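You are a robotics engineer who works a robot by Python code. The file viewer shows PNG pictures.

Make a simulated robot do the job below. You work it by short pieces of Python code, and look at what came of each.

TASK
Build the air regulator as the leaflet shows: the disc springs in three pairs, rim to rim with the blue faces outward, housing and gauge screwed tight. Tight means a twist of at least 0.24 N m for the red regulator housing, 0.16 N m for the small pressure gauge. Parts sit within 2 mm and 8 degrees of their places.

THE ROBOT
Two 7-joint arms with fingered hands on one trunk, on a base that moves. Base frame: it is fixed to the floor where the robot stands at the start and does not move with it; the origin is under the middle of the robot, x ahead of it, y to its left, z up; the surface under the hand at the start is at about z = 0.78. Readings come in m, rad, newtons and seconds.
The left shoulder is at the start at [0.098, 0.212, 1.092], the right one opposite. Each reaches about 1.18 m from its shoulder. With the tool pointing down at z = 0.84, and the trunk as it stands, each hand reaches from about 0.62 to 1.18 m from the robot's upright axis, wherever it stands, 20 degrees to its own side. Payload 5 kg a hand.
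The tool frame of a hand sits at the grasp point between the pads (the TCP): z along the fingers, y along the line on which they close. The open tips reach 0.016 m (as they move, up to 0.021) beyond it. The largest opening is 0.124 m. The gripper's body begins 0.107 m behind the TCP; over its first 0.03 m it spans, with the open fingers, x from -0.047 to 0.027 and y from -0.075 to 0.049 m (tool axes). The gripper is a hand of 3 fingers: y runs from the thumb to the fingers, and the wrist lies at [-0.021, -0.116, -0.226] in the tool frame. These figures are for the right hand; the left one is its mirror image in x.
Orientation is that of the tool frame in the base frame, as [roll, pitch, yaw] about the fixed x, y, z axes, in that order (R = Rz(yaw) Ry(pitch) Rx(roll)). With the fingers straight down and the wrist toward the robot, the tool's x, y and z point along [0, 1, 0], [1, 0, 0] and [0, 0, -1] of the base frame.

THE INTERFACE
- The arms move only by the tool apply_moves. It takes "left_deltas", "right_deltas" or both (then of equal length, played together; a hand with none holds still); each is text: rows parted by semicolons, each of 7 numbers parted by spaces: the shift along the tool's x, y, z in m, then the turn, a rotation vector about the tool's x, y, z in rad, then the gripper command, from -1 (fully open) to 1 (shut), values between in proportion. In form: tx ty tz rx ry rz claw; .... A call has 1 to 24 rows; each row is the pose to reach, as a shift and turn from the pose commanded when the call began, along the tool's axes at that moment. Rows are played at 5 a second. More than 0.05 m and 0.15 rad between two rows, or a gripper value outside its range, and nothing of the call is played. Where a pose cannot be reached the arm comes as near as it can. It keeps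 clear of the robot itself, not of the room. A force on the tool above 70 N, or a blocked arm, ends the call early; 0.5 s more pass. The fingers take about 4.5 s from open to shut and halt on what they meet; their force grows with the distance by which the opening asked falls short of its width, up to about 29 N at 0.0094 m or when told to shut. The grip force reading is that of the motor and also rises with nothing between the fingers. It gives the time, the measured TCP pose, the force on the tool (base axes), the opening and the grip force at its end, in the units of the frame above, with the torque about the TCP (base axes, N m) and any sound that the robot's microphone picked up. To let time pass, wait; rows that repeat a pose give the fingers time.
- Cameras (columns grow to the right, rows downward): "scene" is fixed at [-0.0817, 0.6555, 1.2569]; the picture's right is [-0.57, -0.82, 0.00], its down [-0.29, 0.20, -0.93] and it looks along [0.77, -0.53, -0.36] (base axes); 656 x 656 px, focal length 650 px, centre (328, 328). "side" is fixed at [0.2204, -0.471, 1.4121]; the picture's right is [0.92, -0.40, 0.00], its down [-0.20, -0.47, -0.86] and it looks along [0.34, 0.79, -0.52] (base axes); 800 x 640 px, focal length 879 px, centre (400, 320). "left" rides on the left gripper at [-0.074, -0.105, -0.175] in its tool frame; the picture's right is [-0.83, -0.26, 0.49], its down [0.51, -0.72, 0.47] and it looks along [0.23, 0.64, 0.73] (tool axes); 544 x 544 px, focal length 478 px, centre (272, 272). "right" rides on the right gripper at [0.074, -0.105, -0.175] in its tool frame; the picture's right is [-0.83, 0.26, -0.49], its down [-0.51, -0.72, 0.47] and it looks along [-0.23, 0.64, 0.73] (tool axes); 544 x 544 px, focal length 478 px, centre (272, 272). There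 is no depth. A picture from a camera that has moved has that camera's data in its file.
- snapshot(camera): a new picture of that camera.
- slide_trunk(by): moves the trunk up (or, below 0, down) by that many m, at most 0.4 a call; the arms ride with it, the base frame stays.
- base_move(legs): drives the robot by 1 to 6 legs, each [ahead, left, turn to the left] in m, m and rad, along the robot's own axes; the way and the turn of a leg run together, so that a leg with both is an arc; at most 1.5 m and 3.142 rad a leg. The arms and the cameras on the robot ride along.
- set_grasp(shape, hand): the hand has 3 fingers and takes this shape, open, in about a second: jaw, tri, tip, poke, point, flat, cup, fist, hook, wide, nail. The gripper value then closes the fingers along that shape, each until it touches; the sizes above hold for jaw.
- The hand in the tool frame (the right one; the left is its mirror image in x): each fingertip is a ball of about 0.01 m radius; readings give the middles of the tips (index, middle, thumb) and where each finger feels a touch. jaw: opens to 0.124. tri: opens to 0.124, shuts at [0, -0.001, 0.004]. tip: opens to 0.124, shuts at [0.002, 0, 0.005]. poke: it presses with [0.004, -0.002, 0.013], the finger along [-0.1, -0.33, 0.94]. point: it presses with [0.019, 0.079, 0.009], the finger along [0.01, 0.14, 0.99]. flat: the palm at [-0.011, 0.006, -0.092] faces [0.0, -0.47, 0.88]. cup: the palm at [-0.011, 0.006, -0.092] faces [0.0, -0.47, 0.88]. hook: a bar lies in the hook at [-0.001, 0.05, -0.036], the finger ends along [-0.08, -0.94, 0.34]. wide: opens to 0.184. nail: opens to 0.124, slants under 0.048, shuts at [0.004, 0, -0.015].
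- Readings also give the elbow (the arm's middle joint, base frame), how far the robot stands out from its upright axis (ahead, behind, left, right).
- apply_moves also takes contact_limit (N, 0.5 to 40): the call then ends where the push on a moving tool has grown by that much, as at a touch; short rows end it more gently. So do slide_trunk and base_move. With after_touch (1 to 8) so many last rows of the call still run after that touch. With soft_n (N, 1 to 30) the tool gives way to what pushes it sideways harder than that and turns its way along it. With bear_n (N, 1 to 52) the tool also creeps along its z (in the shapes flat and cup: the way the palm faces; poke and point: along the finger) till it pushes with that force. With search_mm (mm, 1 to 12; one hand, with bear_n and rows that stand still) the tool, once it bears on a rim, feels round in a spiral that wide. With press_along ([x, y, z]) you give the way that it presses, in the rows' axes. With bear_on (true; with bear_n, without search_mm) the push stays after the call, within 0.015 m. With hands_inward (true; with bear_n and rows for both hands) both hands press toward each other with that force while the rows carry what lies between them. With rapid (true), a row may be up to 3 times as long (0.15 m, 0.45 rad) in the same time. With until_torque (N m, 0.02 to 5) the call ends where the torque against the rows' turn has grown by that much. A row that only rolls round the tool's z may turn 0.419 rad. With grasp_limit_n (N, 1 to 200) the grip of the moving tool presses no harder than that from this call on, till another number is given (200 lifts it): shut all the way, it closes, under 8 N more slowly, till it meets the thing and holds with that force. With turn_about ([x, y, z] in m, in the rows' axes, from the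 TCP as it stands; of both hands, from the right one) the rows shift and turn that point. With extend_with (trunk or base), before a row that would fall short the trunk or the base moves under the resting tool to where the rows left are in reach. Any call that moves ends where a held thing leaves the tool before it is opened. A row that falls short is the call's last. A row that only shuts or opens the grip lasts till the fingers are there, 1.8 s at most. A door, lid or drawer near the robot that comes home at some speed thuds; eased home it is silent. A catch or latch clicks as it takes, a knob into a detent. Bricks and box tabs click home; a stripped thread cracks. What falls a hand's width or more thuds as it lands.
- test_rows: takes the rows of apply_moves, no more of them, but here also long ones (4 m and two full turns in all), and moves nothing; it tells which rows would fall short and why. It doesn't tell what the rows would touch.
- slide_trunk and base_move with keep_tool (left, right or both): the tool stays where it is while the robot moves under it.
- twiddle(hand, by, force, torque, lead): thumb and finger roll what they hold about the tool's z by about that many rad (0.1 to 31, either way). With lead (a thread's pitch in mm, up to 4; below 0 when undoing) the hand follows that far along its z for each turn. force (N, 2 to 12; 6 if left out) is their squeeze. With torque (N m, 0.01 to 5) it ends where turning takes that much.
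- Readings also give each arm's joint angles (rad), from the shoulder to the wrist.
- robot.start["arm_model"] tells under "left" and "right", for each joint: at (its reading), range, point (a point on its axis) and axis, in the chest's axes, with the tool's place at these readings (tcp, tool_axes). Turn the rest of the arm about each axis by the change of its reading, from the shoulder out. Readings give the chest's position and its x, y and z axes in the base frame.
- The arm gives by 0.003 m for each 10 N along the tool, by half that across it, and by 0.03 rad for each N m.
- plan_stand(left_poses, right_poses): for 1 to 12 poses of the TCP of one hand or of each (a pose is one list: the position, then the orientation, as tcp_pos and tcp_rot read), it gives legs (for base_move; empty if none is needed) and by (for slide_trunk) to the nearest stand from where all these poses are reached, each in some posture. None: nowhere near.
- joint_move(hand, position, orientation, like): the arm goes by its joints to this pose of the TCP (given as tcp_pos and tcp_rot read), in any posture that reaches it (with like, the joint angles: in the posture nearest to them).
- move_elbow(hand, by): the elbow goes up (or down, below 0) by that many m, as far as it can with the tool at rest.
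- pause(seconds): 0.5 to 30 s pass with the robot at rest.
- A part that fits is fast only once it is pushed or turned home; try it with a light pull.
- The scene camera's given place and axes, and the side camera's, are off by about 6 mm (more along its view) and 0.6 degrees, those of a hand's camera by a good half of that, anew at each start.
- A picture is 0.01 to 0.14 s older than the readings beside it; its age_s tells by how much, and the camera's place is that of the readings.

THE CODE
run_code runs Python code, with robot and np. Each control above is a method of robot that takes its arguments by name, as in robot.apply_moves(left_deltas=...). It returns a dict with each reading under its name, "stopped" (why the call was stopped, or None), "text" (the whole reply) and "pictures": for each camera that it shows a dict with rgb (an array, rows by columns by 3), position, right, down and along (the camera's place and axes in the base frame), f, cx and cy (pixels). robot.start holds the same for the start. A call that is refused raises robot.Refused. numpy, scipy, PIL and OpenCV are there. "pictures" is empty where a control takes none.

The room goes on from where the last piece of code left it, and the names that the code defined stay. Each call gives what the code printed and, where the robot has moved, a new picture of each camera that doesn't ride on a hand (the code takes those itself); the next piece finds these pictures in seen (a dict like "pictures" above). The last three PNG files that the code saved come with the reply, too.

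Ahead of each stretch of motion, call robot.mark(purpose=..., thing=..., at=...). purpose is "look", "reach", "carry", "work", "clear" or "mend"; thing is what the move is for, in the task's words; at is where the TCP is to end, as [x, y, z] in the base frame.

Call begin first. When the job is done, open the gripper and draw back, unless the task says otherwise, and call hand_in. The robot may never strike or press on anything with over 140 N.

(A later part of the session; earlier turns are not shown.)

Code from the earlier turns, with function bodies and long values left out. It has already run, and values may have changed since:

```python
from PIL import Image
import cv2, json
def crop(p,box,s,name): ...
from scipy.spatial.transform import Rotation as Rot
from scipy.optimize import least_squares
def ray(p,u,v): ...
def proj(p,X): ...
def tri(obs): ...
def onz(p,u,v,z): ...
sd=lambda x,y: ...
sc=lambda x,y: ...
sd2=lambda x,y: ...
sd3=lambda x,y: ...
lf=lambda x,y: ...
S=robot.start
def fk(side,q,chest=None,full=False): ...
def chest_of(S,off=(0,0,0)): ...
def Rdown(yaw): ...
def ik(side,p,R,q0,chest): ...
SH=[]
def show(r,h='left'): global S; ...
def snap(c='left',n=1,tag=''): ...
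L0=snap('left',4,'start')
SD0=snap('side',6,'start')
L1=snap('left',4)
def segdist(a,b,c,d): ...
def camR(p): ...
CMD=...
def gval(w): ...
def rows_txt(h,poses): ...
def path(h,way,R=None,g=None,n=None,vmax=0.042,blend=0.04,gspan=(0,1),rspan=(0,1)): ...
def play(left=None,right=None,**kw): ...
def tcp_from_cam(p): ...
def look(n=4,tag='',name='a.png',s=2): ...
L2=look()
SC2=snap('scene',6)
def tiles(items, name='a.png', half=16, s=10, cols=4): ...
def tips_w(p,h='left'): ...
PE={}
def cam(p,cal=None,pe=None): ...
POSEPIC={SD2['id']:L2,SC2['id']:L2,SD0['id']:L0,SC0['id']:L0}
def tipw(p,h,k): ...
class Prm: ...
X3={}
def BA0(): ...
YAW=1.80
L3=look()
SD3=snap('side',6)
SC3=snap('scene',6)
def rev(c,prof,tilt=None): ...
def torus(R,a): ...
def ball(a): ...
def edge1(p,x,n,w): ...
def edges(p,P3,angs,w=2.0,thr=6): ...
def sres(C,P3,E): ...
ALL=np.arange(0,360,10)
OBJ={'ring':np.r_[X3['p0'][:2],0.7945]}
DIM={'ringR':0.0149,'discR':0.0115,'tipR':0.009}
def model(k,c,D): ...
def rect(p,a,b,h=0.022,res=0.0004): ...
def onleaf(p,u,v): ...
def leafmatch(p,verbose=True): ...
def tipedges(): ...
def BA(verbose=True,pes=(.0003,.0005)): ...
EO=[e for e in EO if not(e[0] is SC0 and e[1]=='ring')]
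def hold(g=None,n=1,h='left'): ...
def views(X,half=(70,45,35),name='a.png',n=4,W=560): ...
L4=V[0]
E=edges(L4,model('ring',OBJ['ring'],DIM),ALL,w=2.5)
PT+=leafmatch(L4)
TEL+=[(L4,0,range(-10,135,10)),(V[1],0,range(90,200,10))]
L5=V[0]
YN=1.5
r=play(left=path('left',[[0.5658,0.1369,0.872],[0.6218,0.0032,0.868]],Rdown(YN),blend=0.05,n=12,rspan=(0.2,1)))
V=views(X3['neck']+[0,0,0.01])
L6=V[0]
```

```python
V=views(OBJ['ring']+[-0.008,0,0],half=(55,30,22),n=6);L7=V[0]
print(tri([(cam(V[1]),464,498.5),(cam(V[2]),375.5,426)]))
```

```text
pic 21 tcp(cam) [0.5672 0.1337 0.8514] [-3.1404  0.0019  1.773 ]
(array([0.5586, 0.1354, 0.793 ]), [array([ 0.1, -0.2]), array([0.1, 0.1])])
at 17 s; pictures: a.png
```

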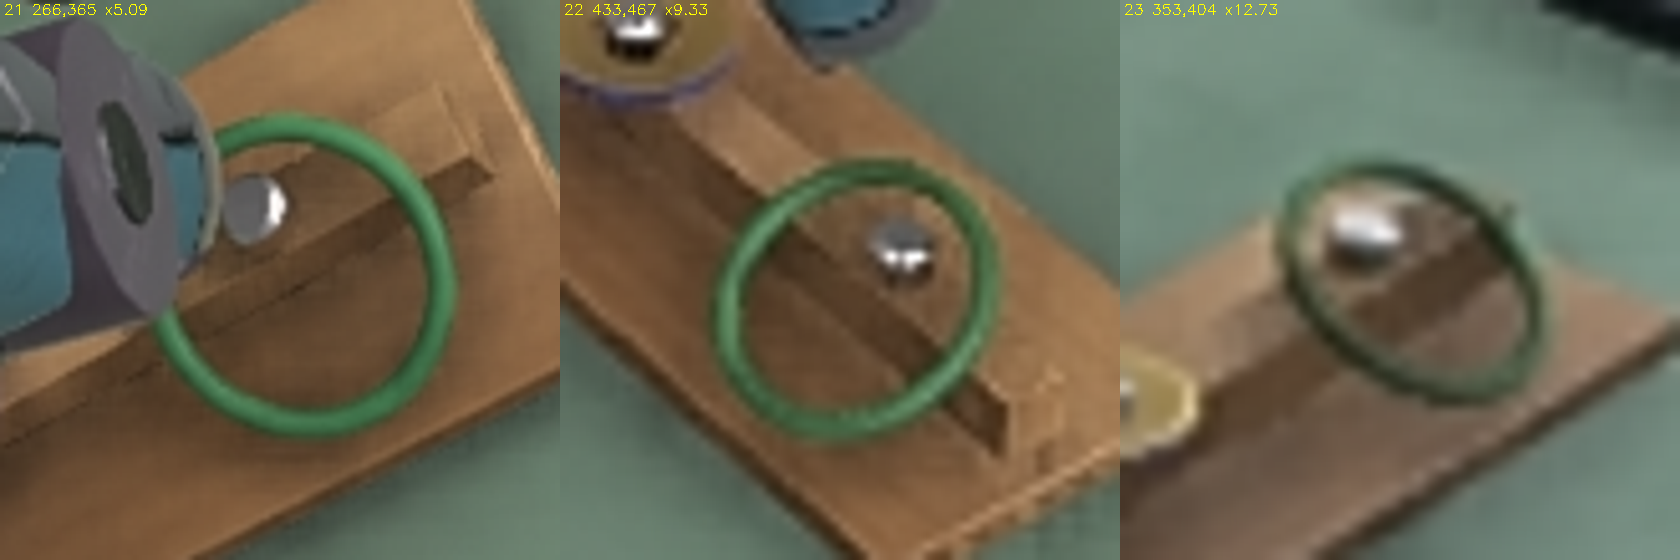

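```python
def fitrev(pics,c,prof,tilt=(0,0),angs=None,ws=(3,1.5,1.3),fit_tilt=True,zsig=None,name='b.png',half=45,s=5):
    x=np.r_[c,tilt];x0=x.copy()
    for w in ws:
        Es=[edges(p,rev(x[:3],prof,x[3:]),ALL if angs is None or angs[i] is None else angs[i],w=w if p['cam']=='left' else min(w,1.2)) for i,p in enumerate(pics)]
        f=lambda x:np.concatenate([sres(cam(p),rev(x[:3],prof,x[3:]),E) for p,E in zip(pics,Es) if len(E)]+[(x[3:]-x0[3:])*(1 if fit_tilt else 1e3),[(x[2]-x0[2])/(zsig or 1)]])
        so=least_squares(f,x,x_scale=[.001]*3+[.05]*2,loss='soft_l1',f_scale=0.3);x=so.x
    if name: tiles([(p,proj(cam(p),x[:3]),p['cam'],E[:,:2]) for p,E in zip(pics,Es)],name,half=half,s=s,cols=len(pics))
    print('fit',x[:3],'tilt deg',np.degrees(x[3:]),'n',[len(E) for E in Es],'med',np.median(np.abs(so.fun)).round(2))
    return x
AC=np.array([np.cos(0.229),np.sin(0.229),0]);AL=np.array([-np.sin(0.229),np.cos(0.229),0]);UP=np.array([0,0,1.])
ringx=fitrev(V[:2],[0.5586,0.1354,0.793],torus(0.0154,0.00125),tilt=(-0.6*AL)[:2],angs=[np.arange(-110,140,10),None])
def sync(p=None):
    t,Rt=tcp_from_cam(p if p is not None else snap('left'));CMD['left']['p']=t;CMD['left']['R']=Rt
sync(L7)
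robot.mark(purpose='mend',thing='O-ring',at=[0.5586,0.1354,0.795])
r=show(robot.set_grasp(shape='nail',hand='left'));print(r['left_fingertips']);CMD['left']['g']=-1.0
r=play(left=path('left',[[0.553,0.134,0.832]],Rdown(YAW),g=gval(0.044),n=8))
V=views(CMD['left']['p'],half=(90,50,40));print(S['left_fingertips'])
```

```text
fit [0.5586 0.1354 0.7922] tilt deg [  4.0859 -32.8687] n [25, 34] med 0.21
t 18.3 stop: None |pos [0.567, 0.1325, 0.852] rot [-3.139, 0.003, 1.772] F [-0.1, 1.0, -0.4] M [0.01, 0.0, 0.02] w 0.1117 gf 0.0
[[-0.0013, 0.0688, 0.0043], [0.013, -0.0042, -0.0569], [-0.0008, -0.067, 0.0044]]
t 20.4 stop: None |pos [0.5549, 0.132, 0.8329] rot [-3.14, 0.0, 1.801] F [-0.2, -1.4, 0.1] M [-0.01, 0.0, 0.01] w 0.0514 gf 2.5
   cmd [0.553 0.134 0.832] tips [-0.0022, 0.0327, -0.0117] [-0.0025, -0.0339, -0.014] {"left joints allow a turn about the tool's z of": [0.698, -1.745]}
pic 24 tcp(cam) [0.5536 0.1329 0.8322] [-3.1385  0.0013  1.7998]
[[-0.0022, 0.0327, -0.0117], [0.0129, -0.0038, -0.0572], [-0.0025, -0.0339, -0.014]]
at 21 s; pictures: scene, side, b.png, a.png
```

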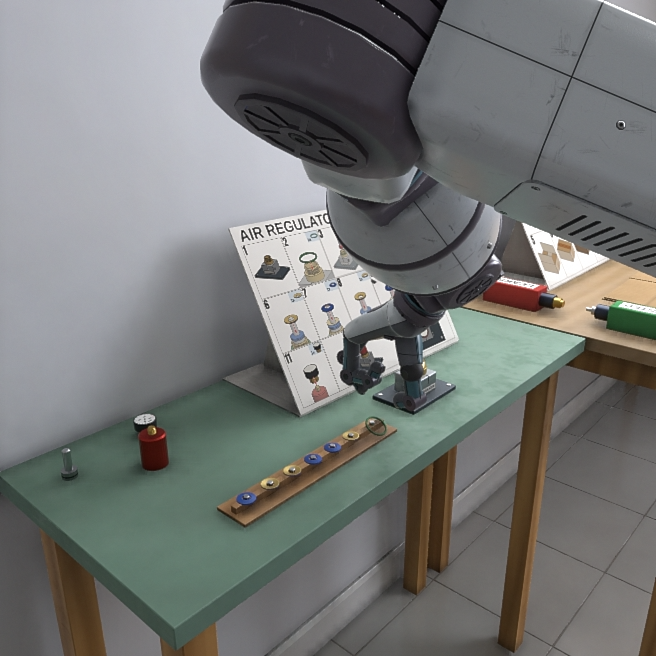

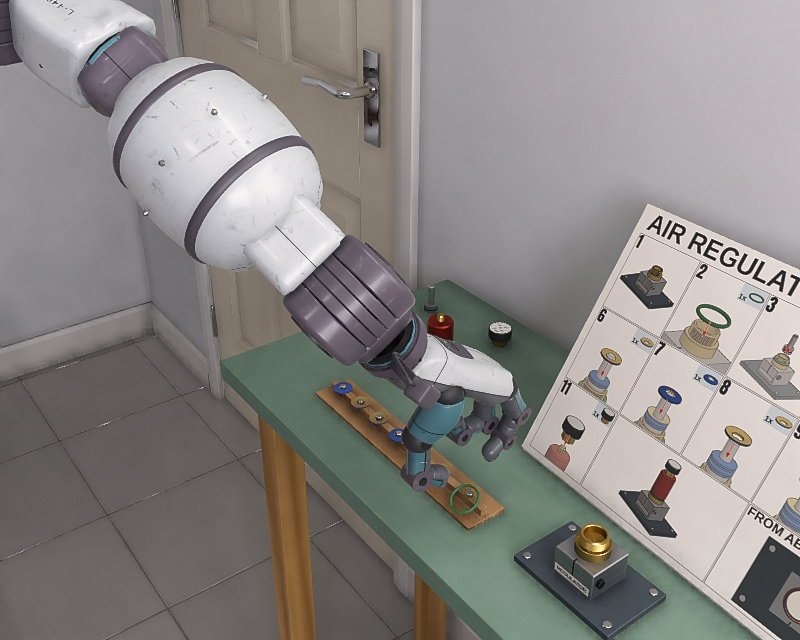

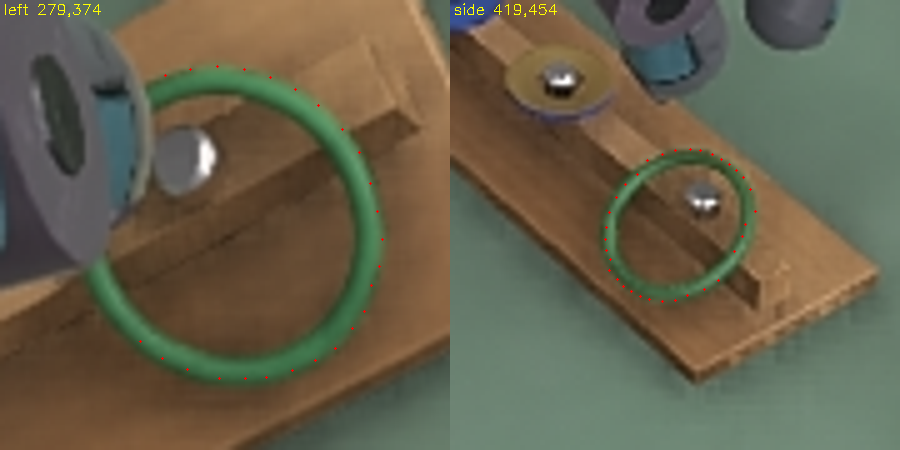

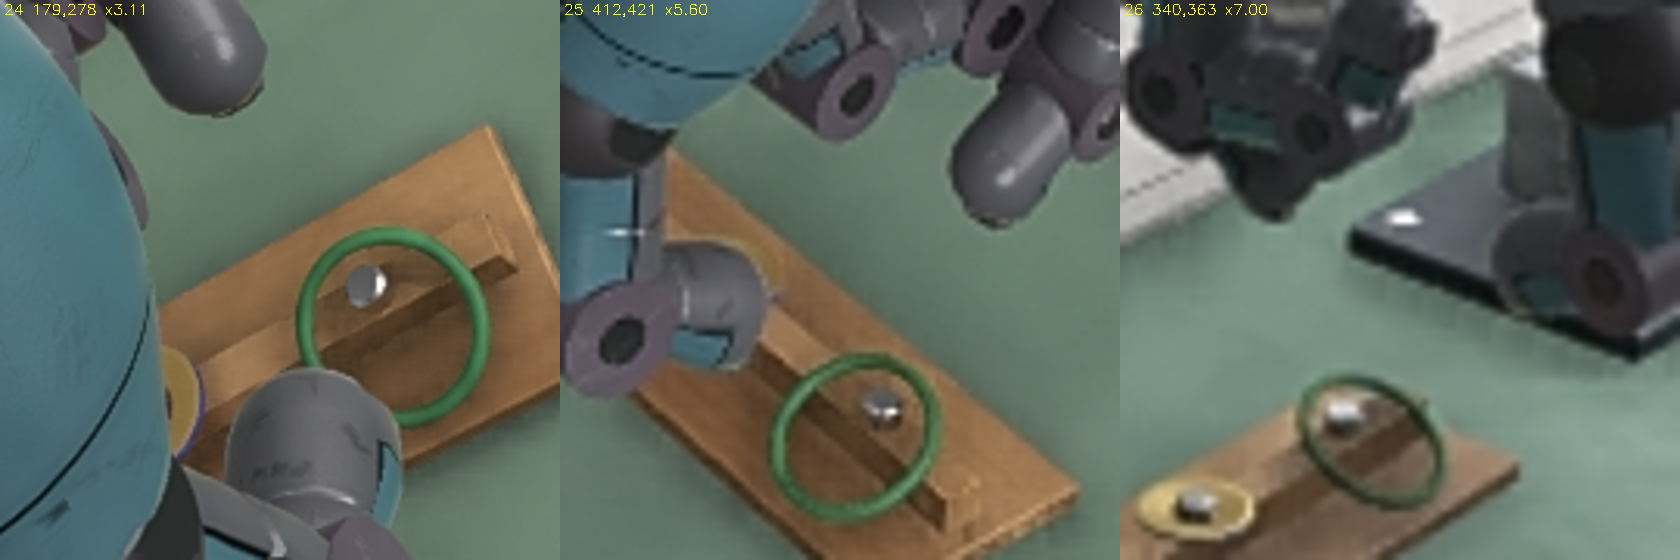

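```python
V=views(CMD['left']['p'],half=(90,50,40),n=8);L8,A8,B8=V
def tiles2(items,name,W=560):
    ims=[]
    for p,X,hf,ex in items:
        u,v=np.round(proj(cam(p),X)).astype(int);s=W/2/hf
        im=np.array(Image.fromarray(p['rgb']).crop((u-hf,v-hf,u+hf,v+hf)).resize((W,W),Image.BICUBIC))
        im=(255*(im/255.)**0.65).astype(np.uint8)
        for q in ex:
            a,b=proj(cam(p),q);cv2.circle(im,(int((a-u+hf)*s),int((b-v+hf)*s)),2,(255,0,0),-1)
        cv2.putText(im,f'{p["id"]} {u-hf},{v-hf} x{s:.2f}',(3,14),0,0.5,(255,255,0),1);ims.append(im)
    Image.fromarray(np.vstack([np.hstack(ims[i:i+3]) for i in range(0,len(ims),3)])).save(name)
it=[]
for k in (0,2):
    X=tipw(L8,'left',k)
    for p,hf in zip(V,(40,20,14)): it.append((p,X,hf,[X]))
tiles2(it,'a.png')
```

```text
pic 27 tcp(cam) [0.5536 0.1329 0.8322] [-3.1385  0.0013  1.7998]
at 21 s; pictures: a.png
```

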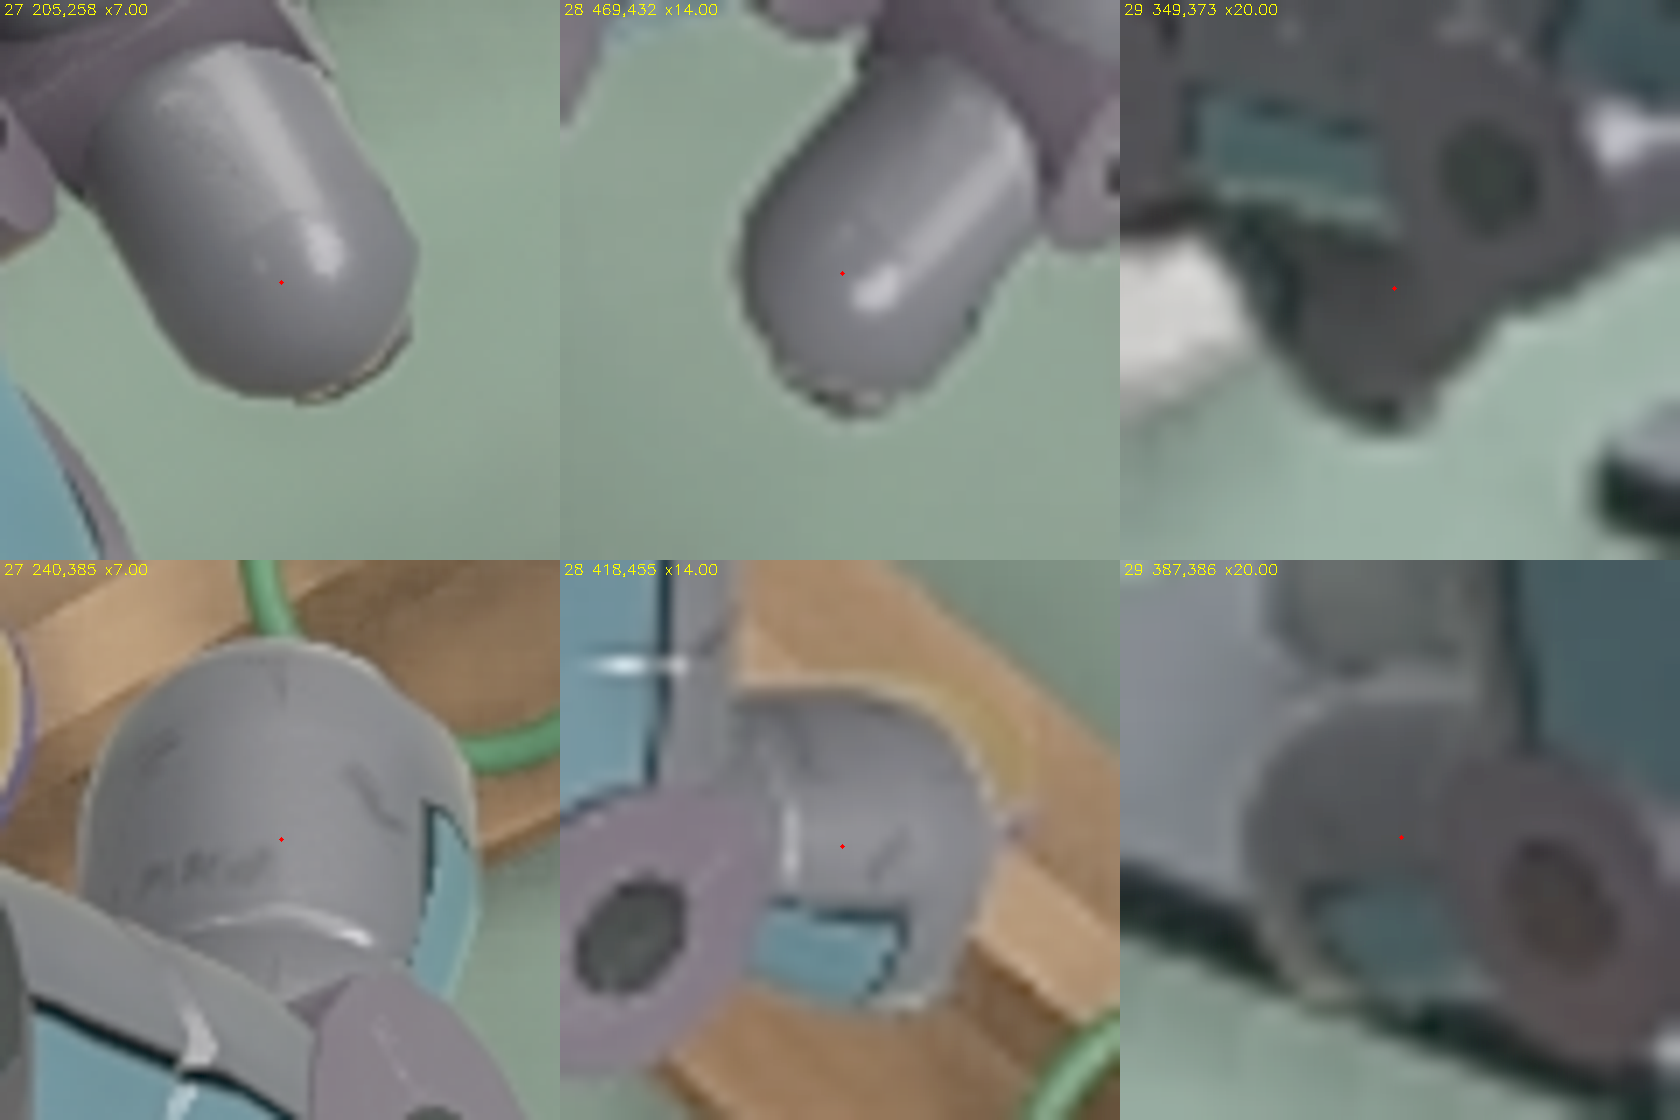

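```python
def onx(p,L,u,v,x):
    t,Rt=tcp_from_cam(L);o,d=ray(cam(p),u,v);o=Rt.T@(o-t);d=Rt.T@d
    return (o+d*(x-o[0])/d[0])*1000
def tot(L,X):
    t,Rt=tcp_from_cam(L);return Rt.T@(X-t)*1000
print('nail shape tips',np.array(L8['S']['left_fingertips'])*1000)
print('idx nail mid',onx(L8,L8,257.0,311.2,-.0022),onx(A8,L8,487.9,460.9,-.0022),'corners',onx(L8,L8,205+315/7,258+404/7,.002),onx(L8,L8,205+410/7,258+338/7,-.0062))
print('idx nail scene',onx(B8,L8,349+(1405-1120)/20,373+428/20,-.0022))
for w in(.011,.012,.013):
    print('thumb joint',onx(A8,L8,423,481.8,-.0025-w),onx(B8,L8,409.1,403.25,-.0025+w))
print('idx joint',onx(A8,L8,412+(1112-560)/5.6,421+125/5.6,-.0022-.011))
print('tip shape tips',np.array(L3['S']['left_fingertips'])*1000)
for w in(.011,.012,.013):
    print('thumb joint',onx(SD3,L3,410+267/8,410+508/8,-w),onx(SC3,L3,330+63.5,360+35.5,w),'idx joint',onx(SD3,L3,410+810/8,410+287/8,-w),onx(SC3,L3,330+17.5,360+23.0,w))
print('thumb nail corners',onx(SC3,L3,330+62.6,360+57.7,.005),onx(SC3,L3,330+69.5,360+54.2,-.005),onx(SD3,L3,410+250/8,410+668/8,-.005))
print('idx nail corner',onx(SC3,L3,330+21.5,360+40.7,.0035))
it=[]
for k in (0,2):
    for p,L in ((SC2,L2),(SC3,L3),(SD0,L0)):
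        X=tipw(L,'left',k);it.append((p,X,16,[X]))
tiles2(it,'a.png')
```

```text
nail shape tips [[ -2.2  32.7 -11.7]
 [ 12.9  -3.8 -57.2]
 [ -2.5 -33.9 -14. ]]
idx nail mid [-2.2    29.8969 -2.0978] [-2.2    31.9159  0.1387] corners [ 2.     29.5803 -2.2454] [-6.2    30.6175 -1.8854]
idx nail scene [-2.2    31.6002 -1.015 ]
thumb joint [-13.5    -61.5084 -27.797 ] [  8.5    -54.6112 -20.1663]
thumb joint [-14.5    -62.317  -28.9157] [  9.5    -55.2911 -20.7832]
thumb joint [-15.5    -63.1256 -30.0343] [ 10.5    -55.971  -21.4001]
idx joint [-13.2     51.015  -20.7666]
tip shape tips [[ -0.7  33.3   5.3]
 [ 12.7  -3.9 -56.1]
 [  0.3 -34.4   3.9]]
thumb joint [-11.     -45.4031 -19.0477] [ 11.     -41.9137 -21.4756] idx joint [-11.      44.1752 -10.5892] [ 11.      38.5506 -15.0821]
thumb joint [-12.     -46.2697 -20.1735] [ 12.     -42.6301 -22.0843] idx joint [-12.      43.1275 -11.7321] [ 12.      37.7086 -15.7008]
thumb joint [-13.     -47.1362 -21.2993] [ 13.     -43.3465 -22.6931] idx joint [-13.      42.0798 -12.875 ] [ 13.      36.8665 -16.3195]
thumb nail corners [  5.     -37.202   16.0694] [ -5.     -41.4606  13.2361] [ -5.     -41.7522  12.4971]
idx nail corner [ 3.5    37.2647 15.3514]
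at 21 s; pictures: a.png
```

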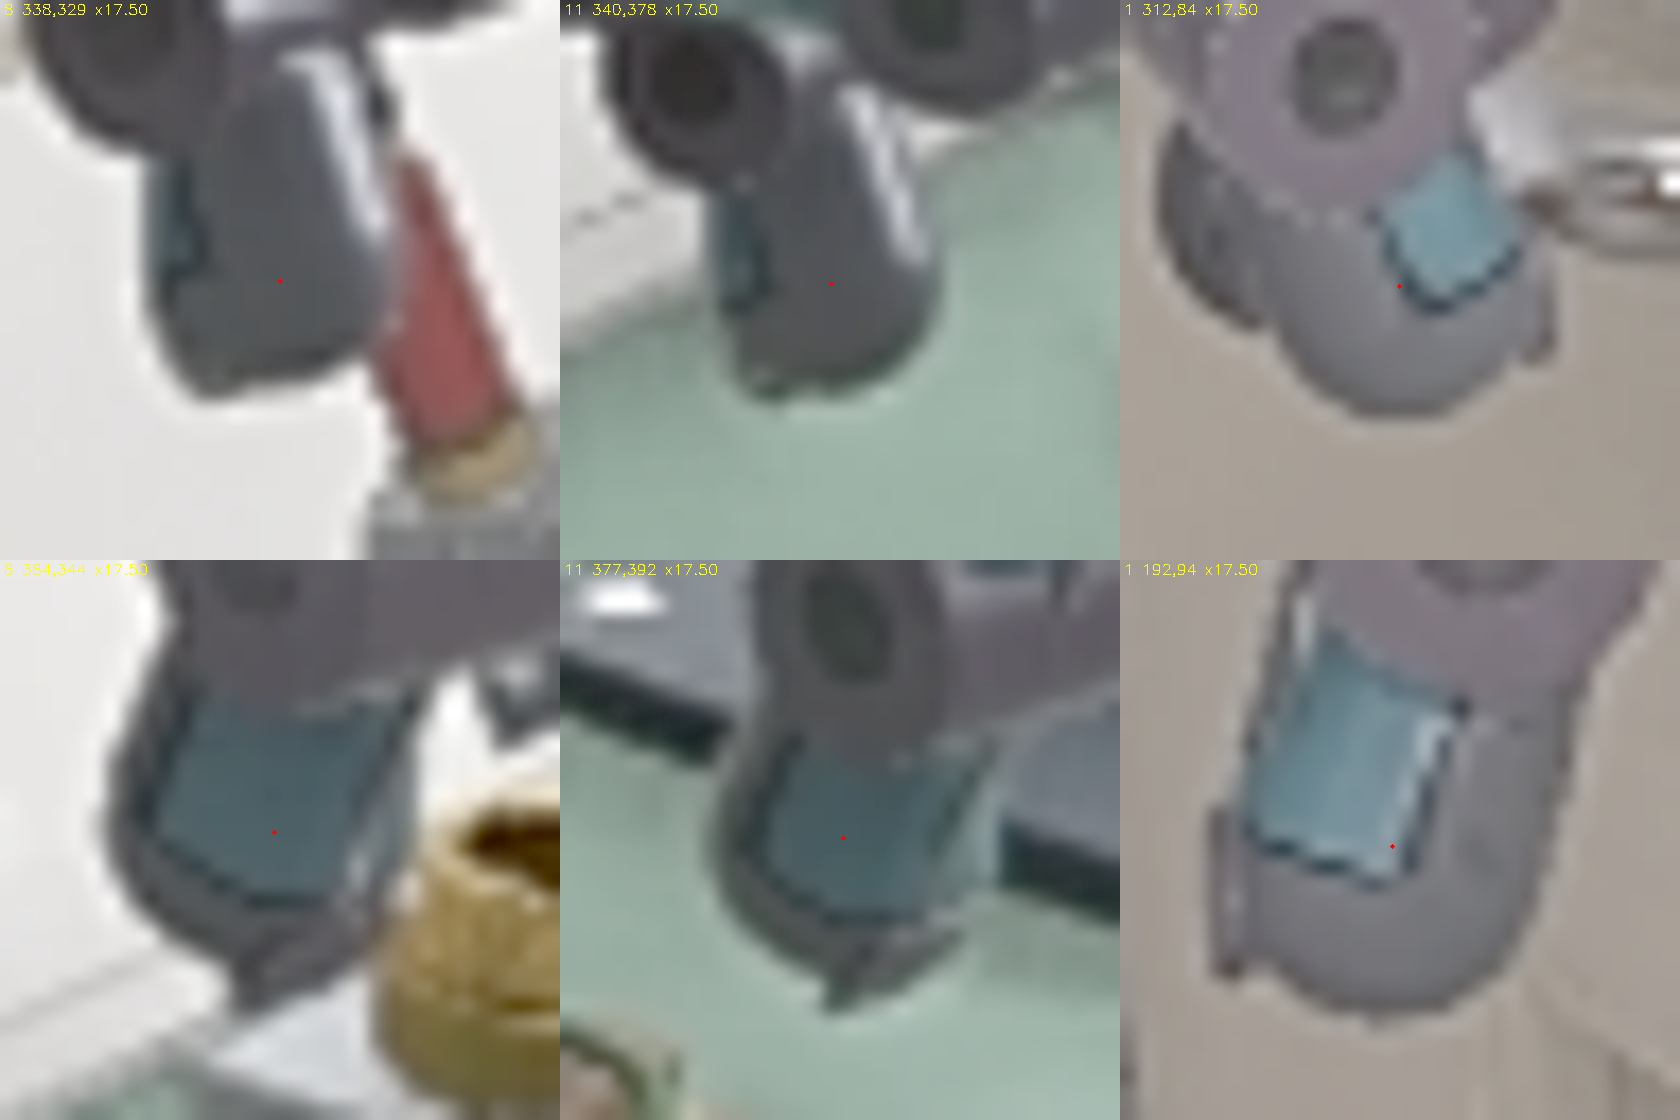

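```python
PEG=np.array([0.5657,0.1366,0.0])
def rk(X): X=np.array(X)-PEG;return np.array([X@AC,X@AL,X[2]])*1000
def fromrk(a,l,z): return PEG+(a*AC+l*AL+z*UP)/1000
print('ring',rk(ringx[:3]))
r=play(left=path('left',[fromrk(-17,3.6,803)],g=gval(0.027),n=6))
V=views(ringx[:3]+[0,0,0.005],half=(70,35,26))
print([rk(tipw(V[0],'left',k)) for k in (0,2)])
```

```text
ring [ -7.1979   0.4058 792.1889]
t 22.3 stop: None |pos [0.5507, 0.134, 0.805] rot [-3.14, 0.0, 1.801] F [-0.7, 0.5, 0.2] M [0.0, 0.04, -0.02] w 0.028 gf 0.0
   cmd [0.5483 0.1362 0.803 ] tips [-0.0035, 0.0225, -0.0151] [-0.0033, -0.0251, -0.0176] {"left joints allow a turn about the tool's z of": [0.698, -1.745]}
pic 30 tcp(cam) [0.549  0.1352 0.8049] [-3.1391  0.0015  1.7996]
[array([  5.9757,  -1.0205, 819.9798]), array([-41.6179,  -0.8088, 822.5975])]
at 22 s; pictures: scene, side, a.png
```

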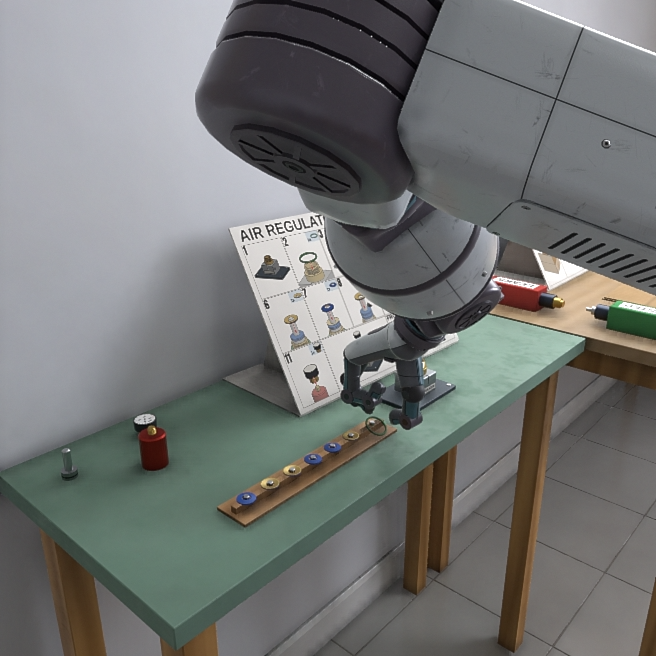

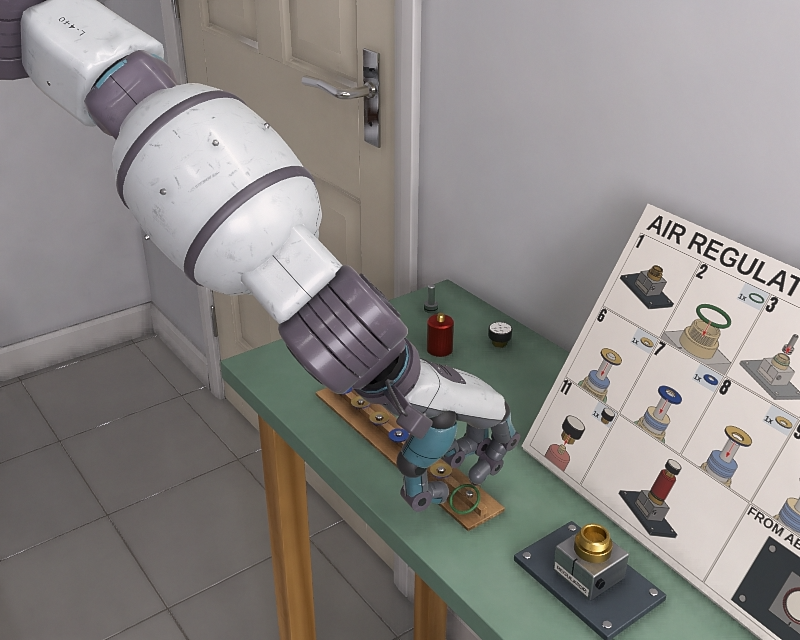

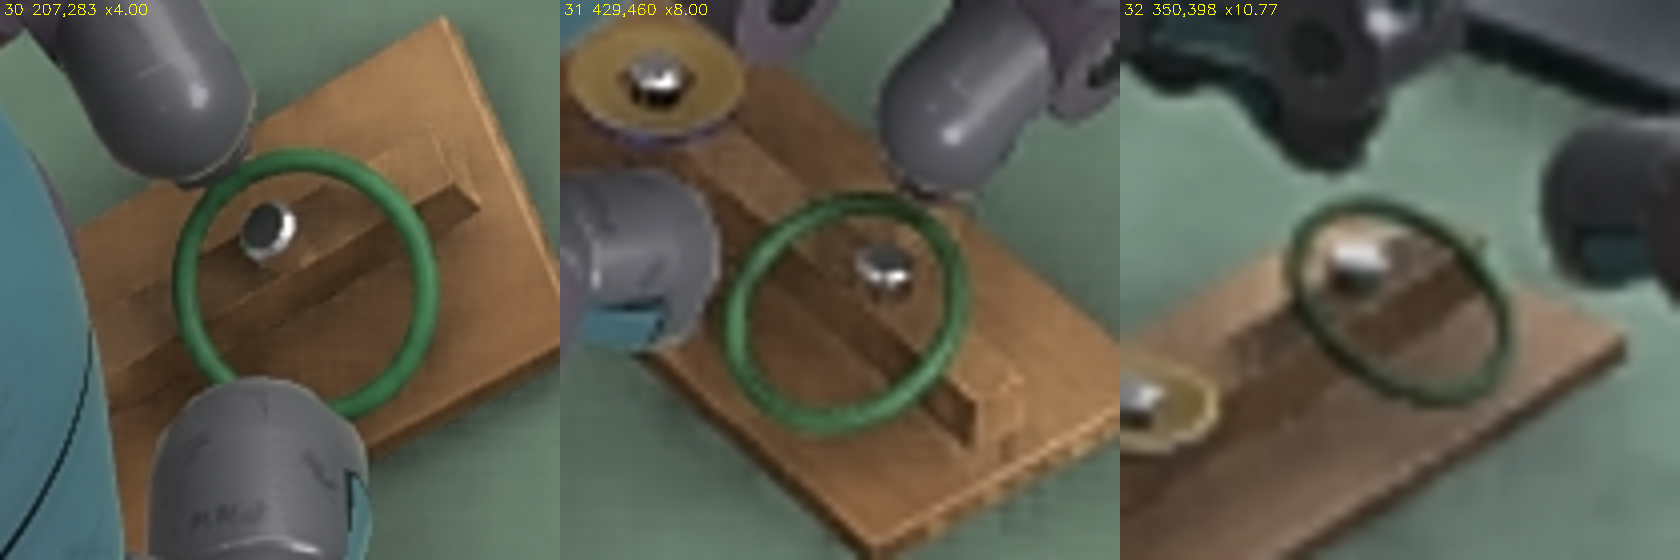

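```python
def shift2d(p,P3,angs=ALL,w=3):
    E=edges(p,P3,angs,w=w);r=sres(cam(p),P3,E)
    s=least_squares(lambda d:r+E[:,2:]@d,[0,0],loss='soft_l1',f_scale=0.3);return s.x.round(2),len(E),np.median(np.abs(s.fun)).round(2)
RG=rev(ringx[:3],torus(0.0154,0.00125),ringx[3:])
for p,an in((L7,np.arange(-110,140,10)),(L8,np.arange(-200,50,10)),(V[0],np.arange(-200,50,10))): print(p['id'],shift2d(p,RG,an))
for p,an in((L2,ALL),(L3,np.arange(150,430,10)),(L4,ALL)): print(p['id'],shift2d(p,model('ring',OBJ['ring'],DIM),an,2))
for L,A in ((L4,SH[13]),(L8,A8),(V[0],V[1])):
    print(L['id'],'tip in left',shift2d(L,rev(tipw(L,'left',0),ball(0.0091)),list(range(-20,20,8))+list(range(110,150,8))),'side',shift2d(A,rev(tipw(L,'left',0),ball(0.0091)),list(range(130,210,10))+[40,50,60],2))
for p in (L0,L1,L2,L3,L4,L5,L7,L8,V[0]):
    t=tcp_from_cam(p)[0];print(p['id'],(np.array(p['S']['left_tcp_pos'])-t)*1000,(fk('left',p['S']['left_joint angles'],chest_of(p['S']))[0]-t)*1000,p['S']['chest position'])
```

```text
21 (array([-0.13,  0.2 ]), 16, np.float64(0.19))
27 (array([-0.13,  0.45]), 23, np.float64(0.65))
30 (array([ 0.21, -1.67]), 23, np.float64(0.39))
6 (array([ 0.29, -0.9 ]), 29, np.float64(0.35))
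9 (array([0.02, 0.13]), 28, np.float64(0.2))
12 (array([-0.39, -0.8 ]), 34, np.float64(0.34))
12 tip in left (array([-0.34,  1.11]), 10, np.float64(0.3)) side (array([-0.77,  0.76]), 11, np.float64(0.27))
27 tip in left (array([-0.09, -2.09]), 10, np.float64(0.14)) side (array([ 1.52, -0.05]), 11, np.float64(0.11))
30 tip in left (array([ 1.59, -1.81]), 9, np.float64(0.32)) side (array([1.59, 0.86]), 11, np.float64(0.11))
0 [-0.5  0.1  0.1] [-0.1712 -0.9226  1.1843] [0.0818, 0.0005, 1.1035]
4 [ 0.6361 -1.9048  1.4895] [-0.5855 -1.0376  1.7606] [-0.0999, -0.0987, 1.1036]
6 [ 0.3462 -0.4904  1.5627] [-0.6269 -0.2599  1.8176] [-0.0999, -0.0986, 1.1038]
9 [ 0.4577 -0.3314  0.5811] [-0.7845 -0.789   0.7207] [-0.0999, -0.0985, 1.1038]
12 [ 0.7792 -1.0495  1.1682] [-1.7735  0.0246 -0.0168] [-0.0999, -0.0986, 1.1038]
15 [ 0.1947 -0.3648  0.8713] [-1.7169  0.2956 -0.4547] [-0.1, -0.0987, 1.1038]
21 [ 0.7467 -2.0041  1.3735] [-0.2986 -1.4139  1.3767] [-0.1003, -0.0988, 1.1039]
27 [ 1.3188 -0.8589  0.7215] [-0.7462 -0.326   0.6243] [-0.0999, -0.0986, 1.1038]
30 [ 1.6873 -1.2372  0.0696] [-1.7596 -0.4258 -0.9539] [-0.0999, -0.0987, 1.1038]
at 22 s; pictures: none, as the robot has not moved
```

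```python
def locpic(p,items,pts=(),ws=(3,1.5),sig=(.0006,.001),quiet=False):
    # items: (P3,angs) outlines of known things; pts: (X,u,v,sigma)
    PE[p['id']]=PE.get(p['id'],np.zeros(6))
    for w in ws:
        Es=[(P3,edges(p,P3,an,w=w)) for P3,an in items]
        def f(e):
            C=cam(p,None,e)
            return np.concatenate([sres(C,P3,E)/0.6 for P3,E in Es if len(E)]+[(proj(C,X)-[u,v])/s for X,u,v,s in pts]+[e[:3]/sig[0],e[3:]/sig[1]])
        s=least_squares(f,PE[p['id']],x_scale=0.001,loss='soft_l1',f_scale=1);PE[p['id']]=s.x
    if not quiet: print('pose corr',p['id'],s.x*1000,'med',np.median(np.abs(s.fun)).round(2))
def tcp_c(p):
    t,Rt=tcp_from_cam(p);e=PE.get(p['id'],np.zeros(6));Q=Rot.from_rotvec(e[3:]).as_matrix()
    return p['position']+e[:3]+Q@(t-p['position']),Q@Rt
L9=V[0];locpic(L9,[(RG,np.arange(-200,50,10))])
x=fitrev(V[:2],tipw(L9,'left',0)+[0.001,0,-0.0007],ball(0.0091),angs=[list(range(-20,20,8))+list(range(110,150,8)),list(range(130,210,10))+[40,50,60]],fit_tilt=False,name=None)
now=rk(x[:3]);print(now)
c=CMD['left'];tipT=c['R'].T@(x[:3]-c['p'])
Rt=c['R']@Rot.from_rotvec([-0.04,0,0]).as_matrix();print('y axis',Rt[:,1])
def idx_at(a,l,z,R): return fromrk(a,l,z)-R@tipT
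r=play(left=path('left',[idx_at(10.5,0.4,810.5,Rt),idx_at(12.3,0.4,804.0,Rt)],Rt,n=7,blend=0.003,rspan=(0,0.55)))
V=views(ringx[:3]+[0,0,0.005],half=(70,35,26))
print([rk(tipw(V[0],'left',k)) for k in (0,2)])
```

```text
pose corr 30 [-0.7036  0.5399 -0.4021  0.0893  0.3571  0.2132] med 0.41
fit [0.5747 0.1395 0.8149] tilt deg [-0. -0.] n [9, 11] med 0.27
[  9.3793   0.7438 814.9414]
y axis [0.9731 0.227  0.04  ]
t 24.0 stop: None |pos [0.5537, 0.1339, 0.7918] rot [3.1, 0.002, 1.8] F [-0.6, 0.9, -0.6] M [-0.01, -0.01, -0.03] w 0.028 gf 0.1
   cmd [0.5517 0.1367 0.791 ] tips [-0.0046, 0.0237, -0.0146] [-0.0033, -0.0251, -0.0176] {"left joints allow a turn about the tool's z of": [0.873, -1.745]}
pic 33 tcp(cam) [0.5528 0.1353 0.7914] [3.1017 0.0018 1.798 ]
[array([ 10.2514,  -2.9515, 806.9346]), array([-38.627 ,  -1.5619, 807.9841])]
at 24 s; pictures: scene, side, a.png
```

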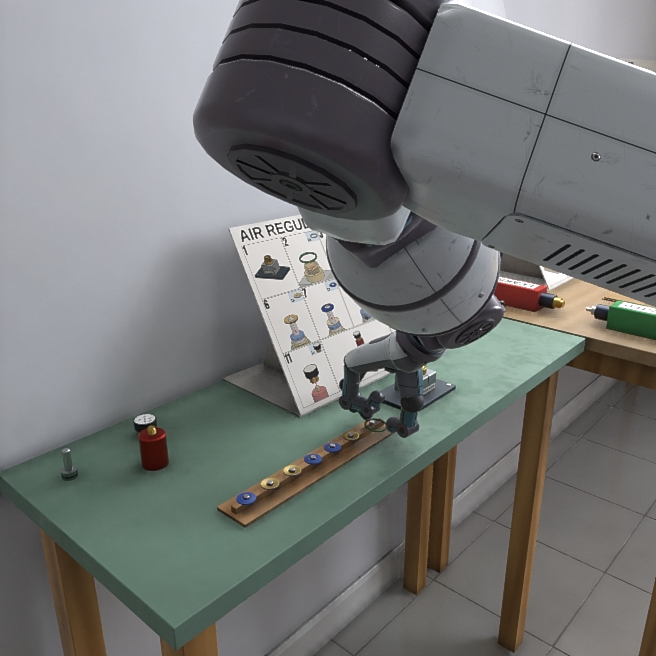

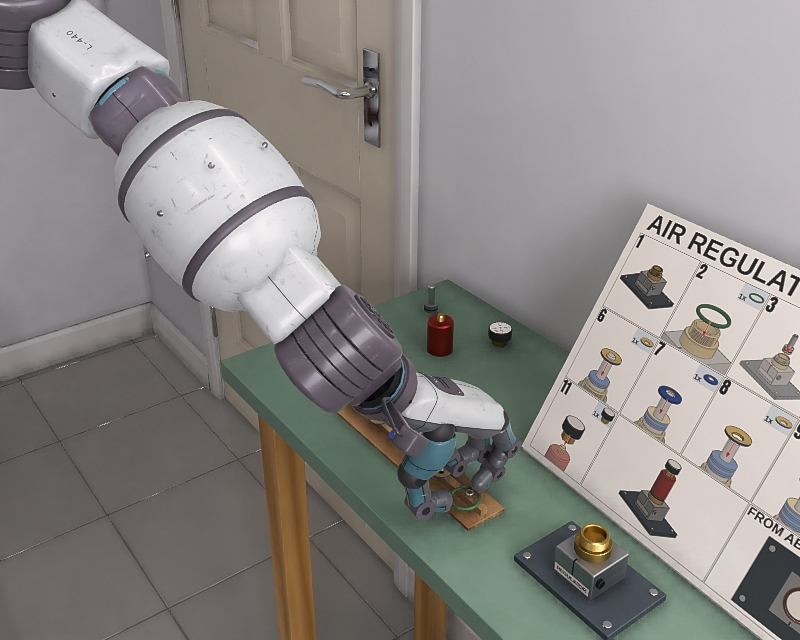

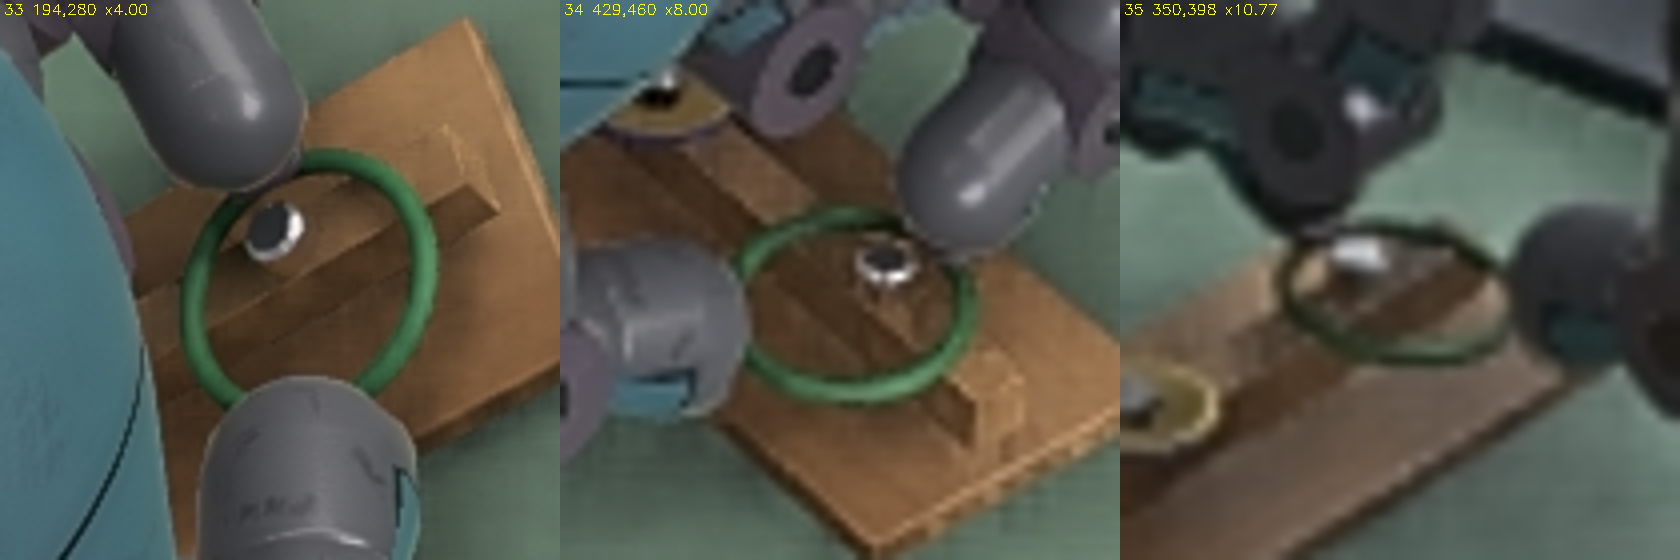

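```python
L10=V[0]
locpic(L10,[],pts=[(X3['p0'],194+270/4,280+229/4,0.4),(X3['bolt_FL'],*proj(cam(L10),X3['bolt_FL']),5)])
print(proj(cam(L10),X3['bolt_FL']),proj(cam(L10),X3['bolt_BL']))
ringx=fitrev(V,fromrk(-7.5,0.2,793.5),torus(0.0154,0.00125),tilt=(-0.2*AL)[:2],angs=[list(range(-80,40,10))+list(range(130,210,10)),list(range(0,140,10))+list(range(220,290,10)),list(range(50,190,10))],ws=(3,2,1.3))
print(rk(ringx[:3]))
it=[]
for k in (0,2):
    t,Rt=tcp_c(L10);X=t+Rt@np.array(S['left_fingertips'][k])
    for p,hf in zip(V,(40,20,14)): it.append((p,X-[0,0,0.005],hf,[X]))
tiles2(it,'a.png')
```

```text
pose corr 33 [ 0.1665  0.2463  0.2794  0.1822 -0.153   0.0193] med 0.19
[455.142  253.8282] [394.9501 172.2298]
fit [0.5591 0.1341 0.7938] tilt deg [-1.4023 -4.9195] n [19, 18, 14] med 0.17
[ -7.0459  -0.9497 793.785 ]
at 24 s; pictures: b.png, a.png
```

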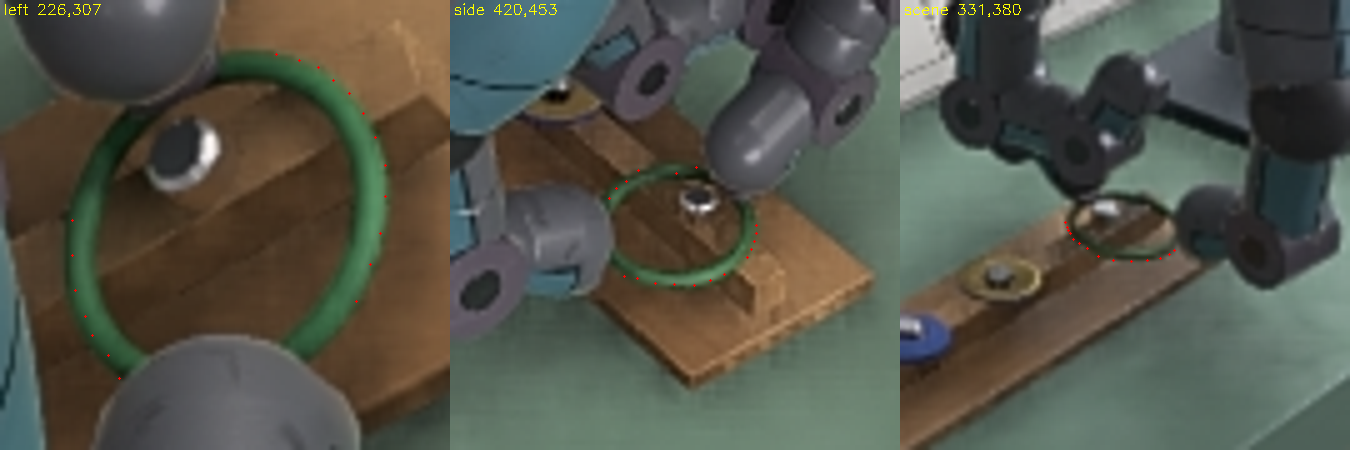

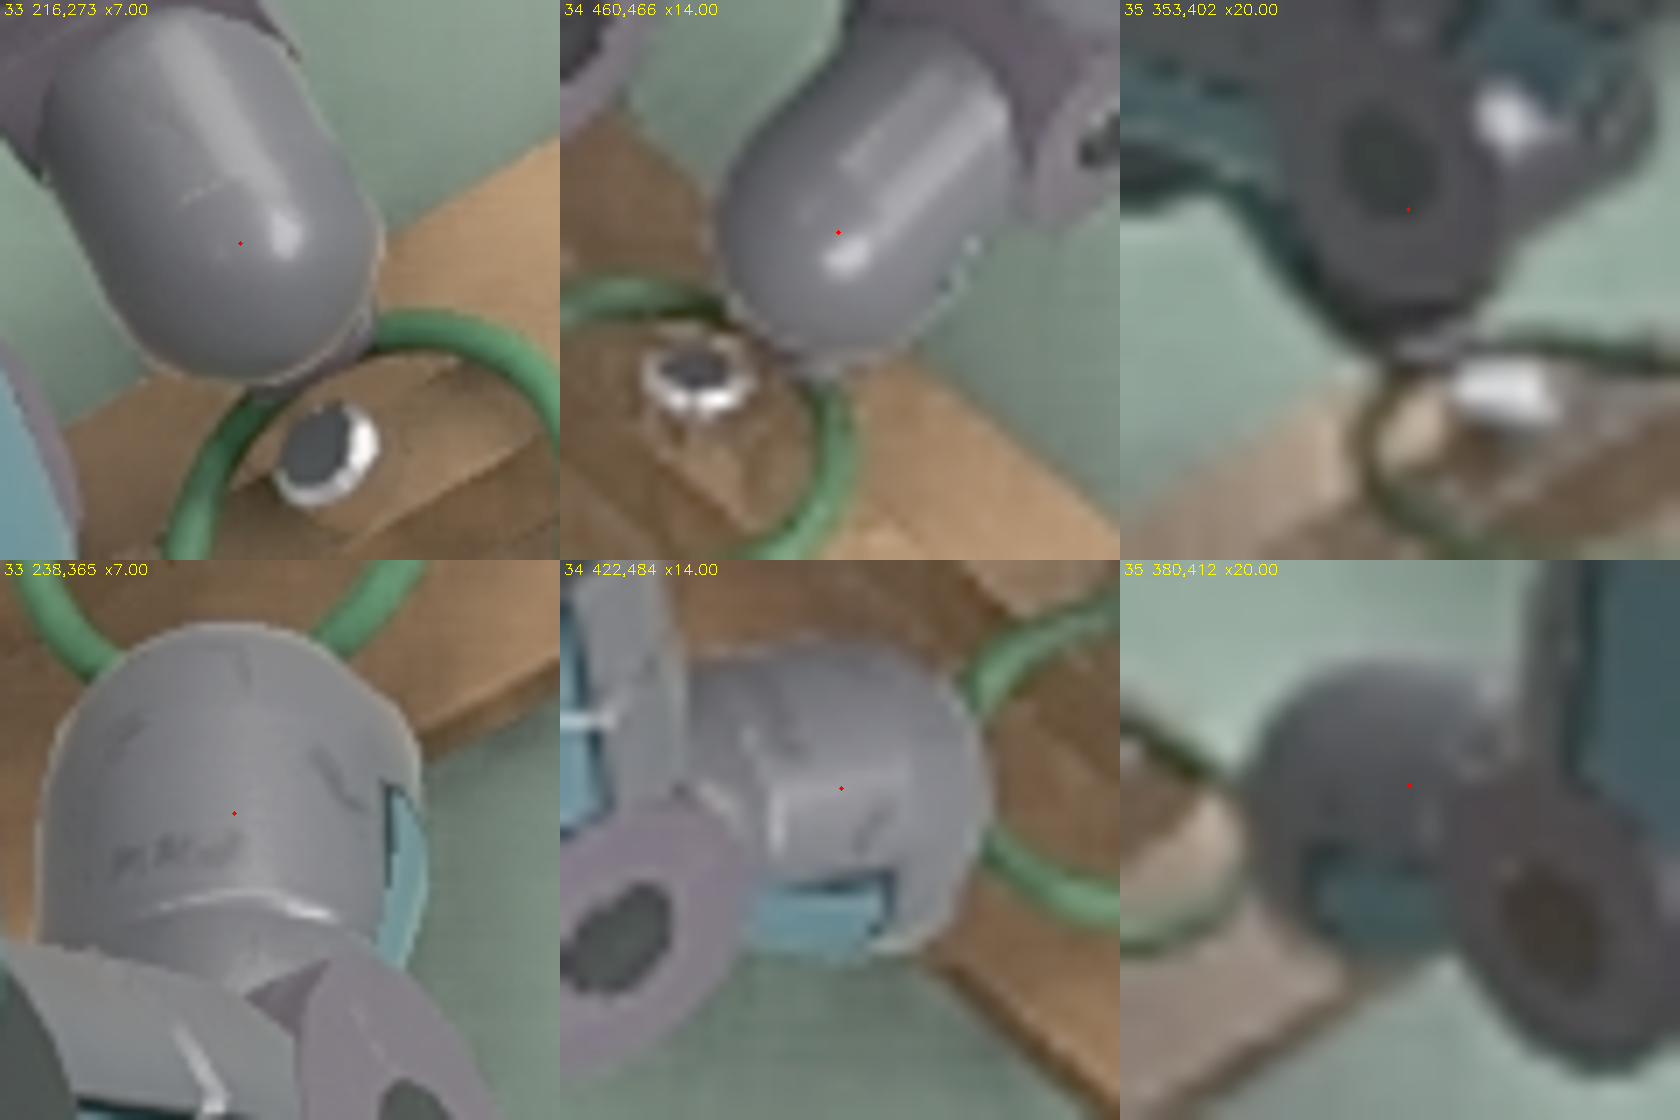

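```python
c=CMD['left'];d=lambda a,l,z:(a*AC+l*AL+z*UP)/1000
Rt=c['R']@Rot.from_rotvec([-0.012,0,0]).as_matrix()
r=play(left=path('left',[c['p']+d(3.2,1.2,0),c['p']+d(2.6,1.5,-4.0)],Rt,n=5,blend=0.0008))
V=views(ringx[:3]+[0,0,0.005],half=(70,35,26))
print([rk(tipw(V[0],'left',k)) for k in (0,2)],proj(cam(V[0]),X3['p0']))
RA=[list(range(-80,40,10))+list(range(140,210,10)),list(range(0,140,10))+list(range(220,290,10)),list(range(60,190,10))]
ringx=fitrev(V,ringx[:3],torus(0.0154,0.00125),tilt=(0,0),angs=RA,ws=(4,3,2,1.3));print(rk(ringx[:3]))
```

```text
t 25.5 stop: None |pos [0.555, 0.1368, 0.7873] rot [3.09, 0.002, 1.802] F [0.5, 0.4, -0.1] M [0.02, 0.0, -0.03] w 0.028 gf 0.1
   cmd [0.5539 0.1387 0.787 ] tips [-0.0046, 0.0237, -0.0146] [-0.0033, -0.0251, -0.0176] {"left joints allow a turn about the tool's z of": [0.873, -1.571]}
pic 36 tcp(cam) [0.5555 0.1376 0.7878] [3.0898 0.0024 1.7987]
[array([ 13.2517,  -1.2737, 803.6146]), array([-35.6367,   0.0799, 804.0806])] [261.0495 337.1809]
fit [0.5592 0.1343 0.7941] tilt deg [-3.3291 -3.032 ] n [11, 12, 4] med 0.21
[ -6.8595  -0.8003 794.0703]
at 26 s; pictures: scene, side, a.png, b.png
```

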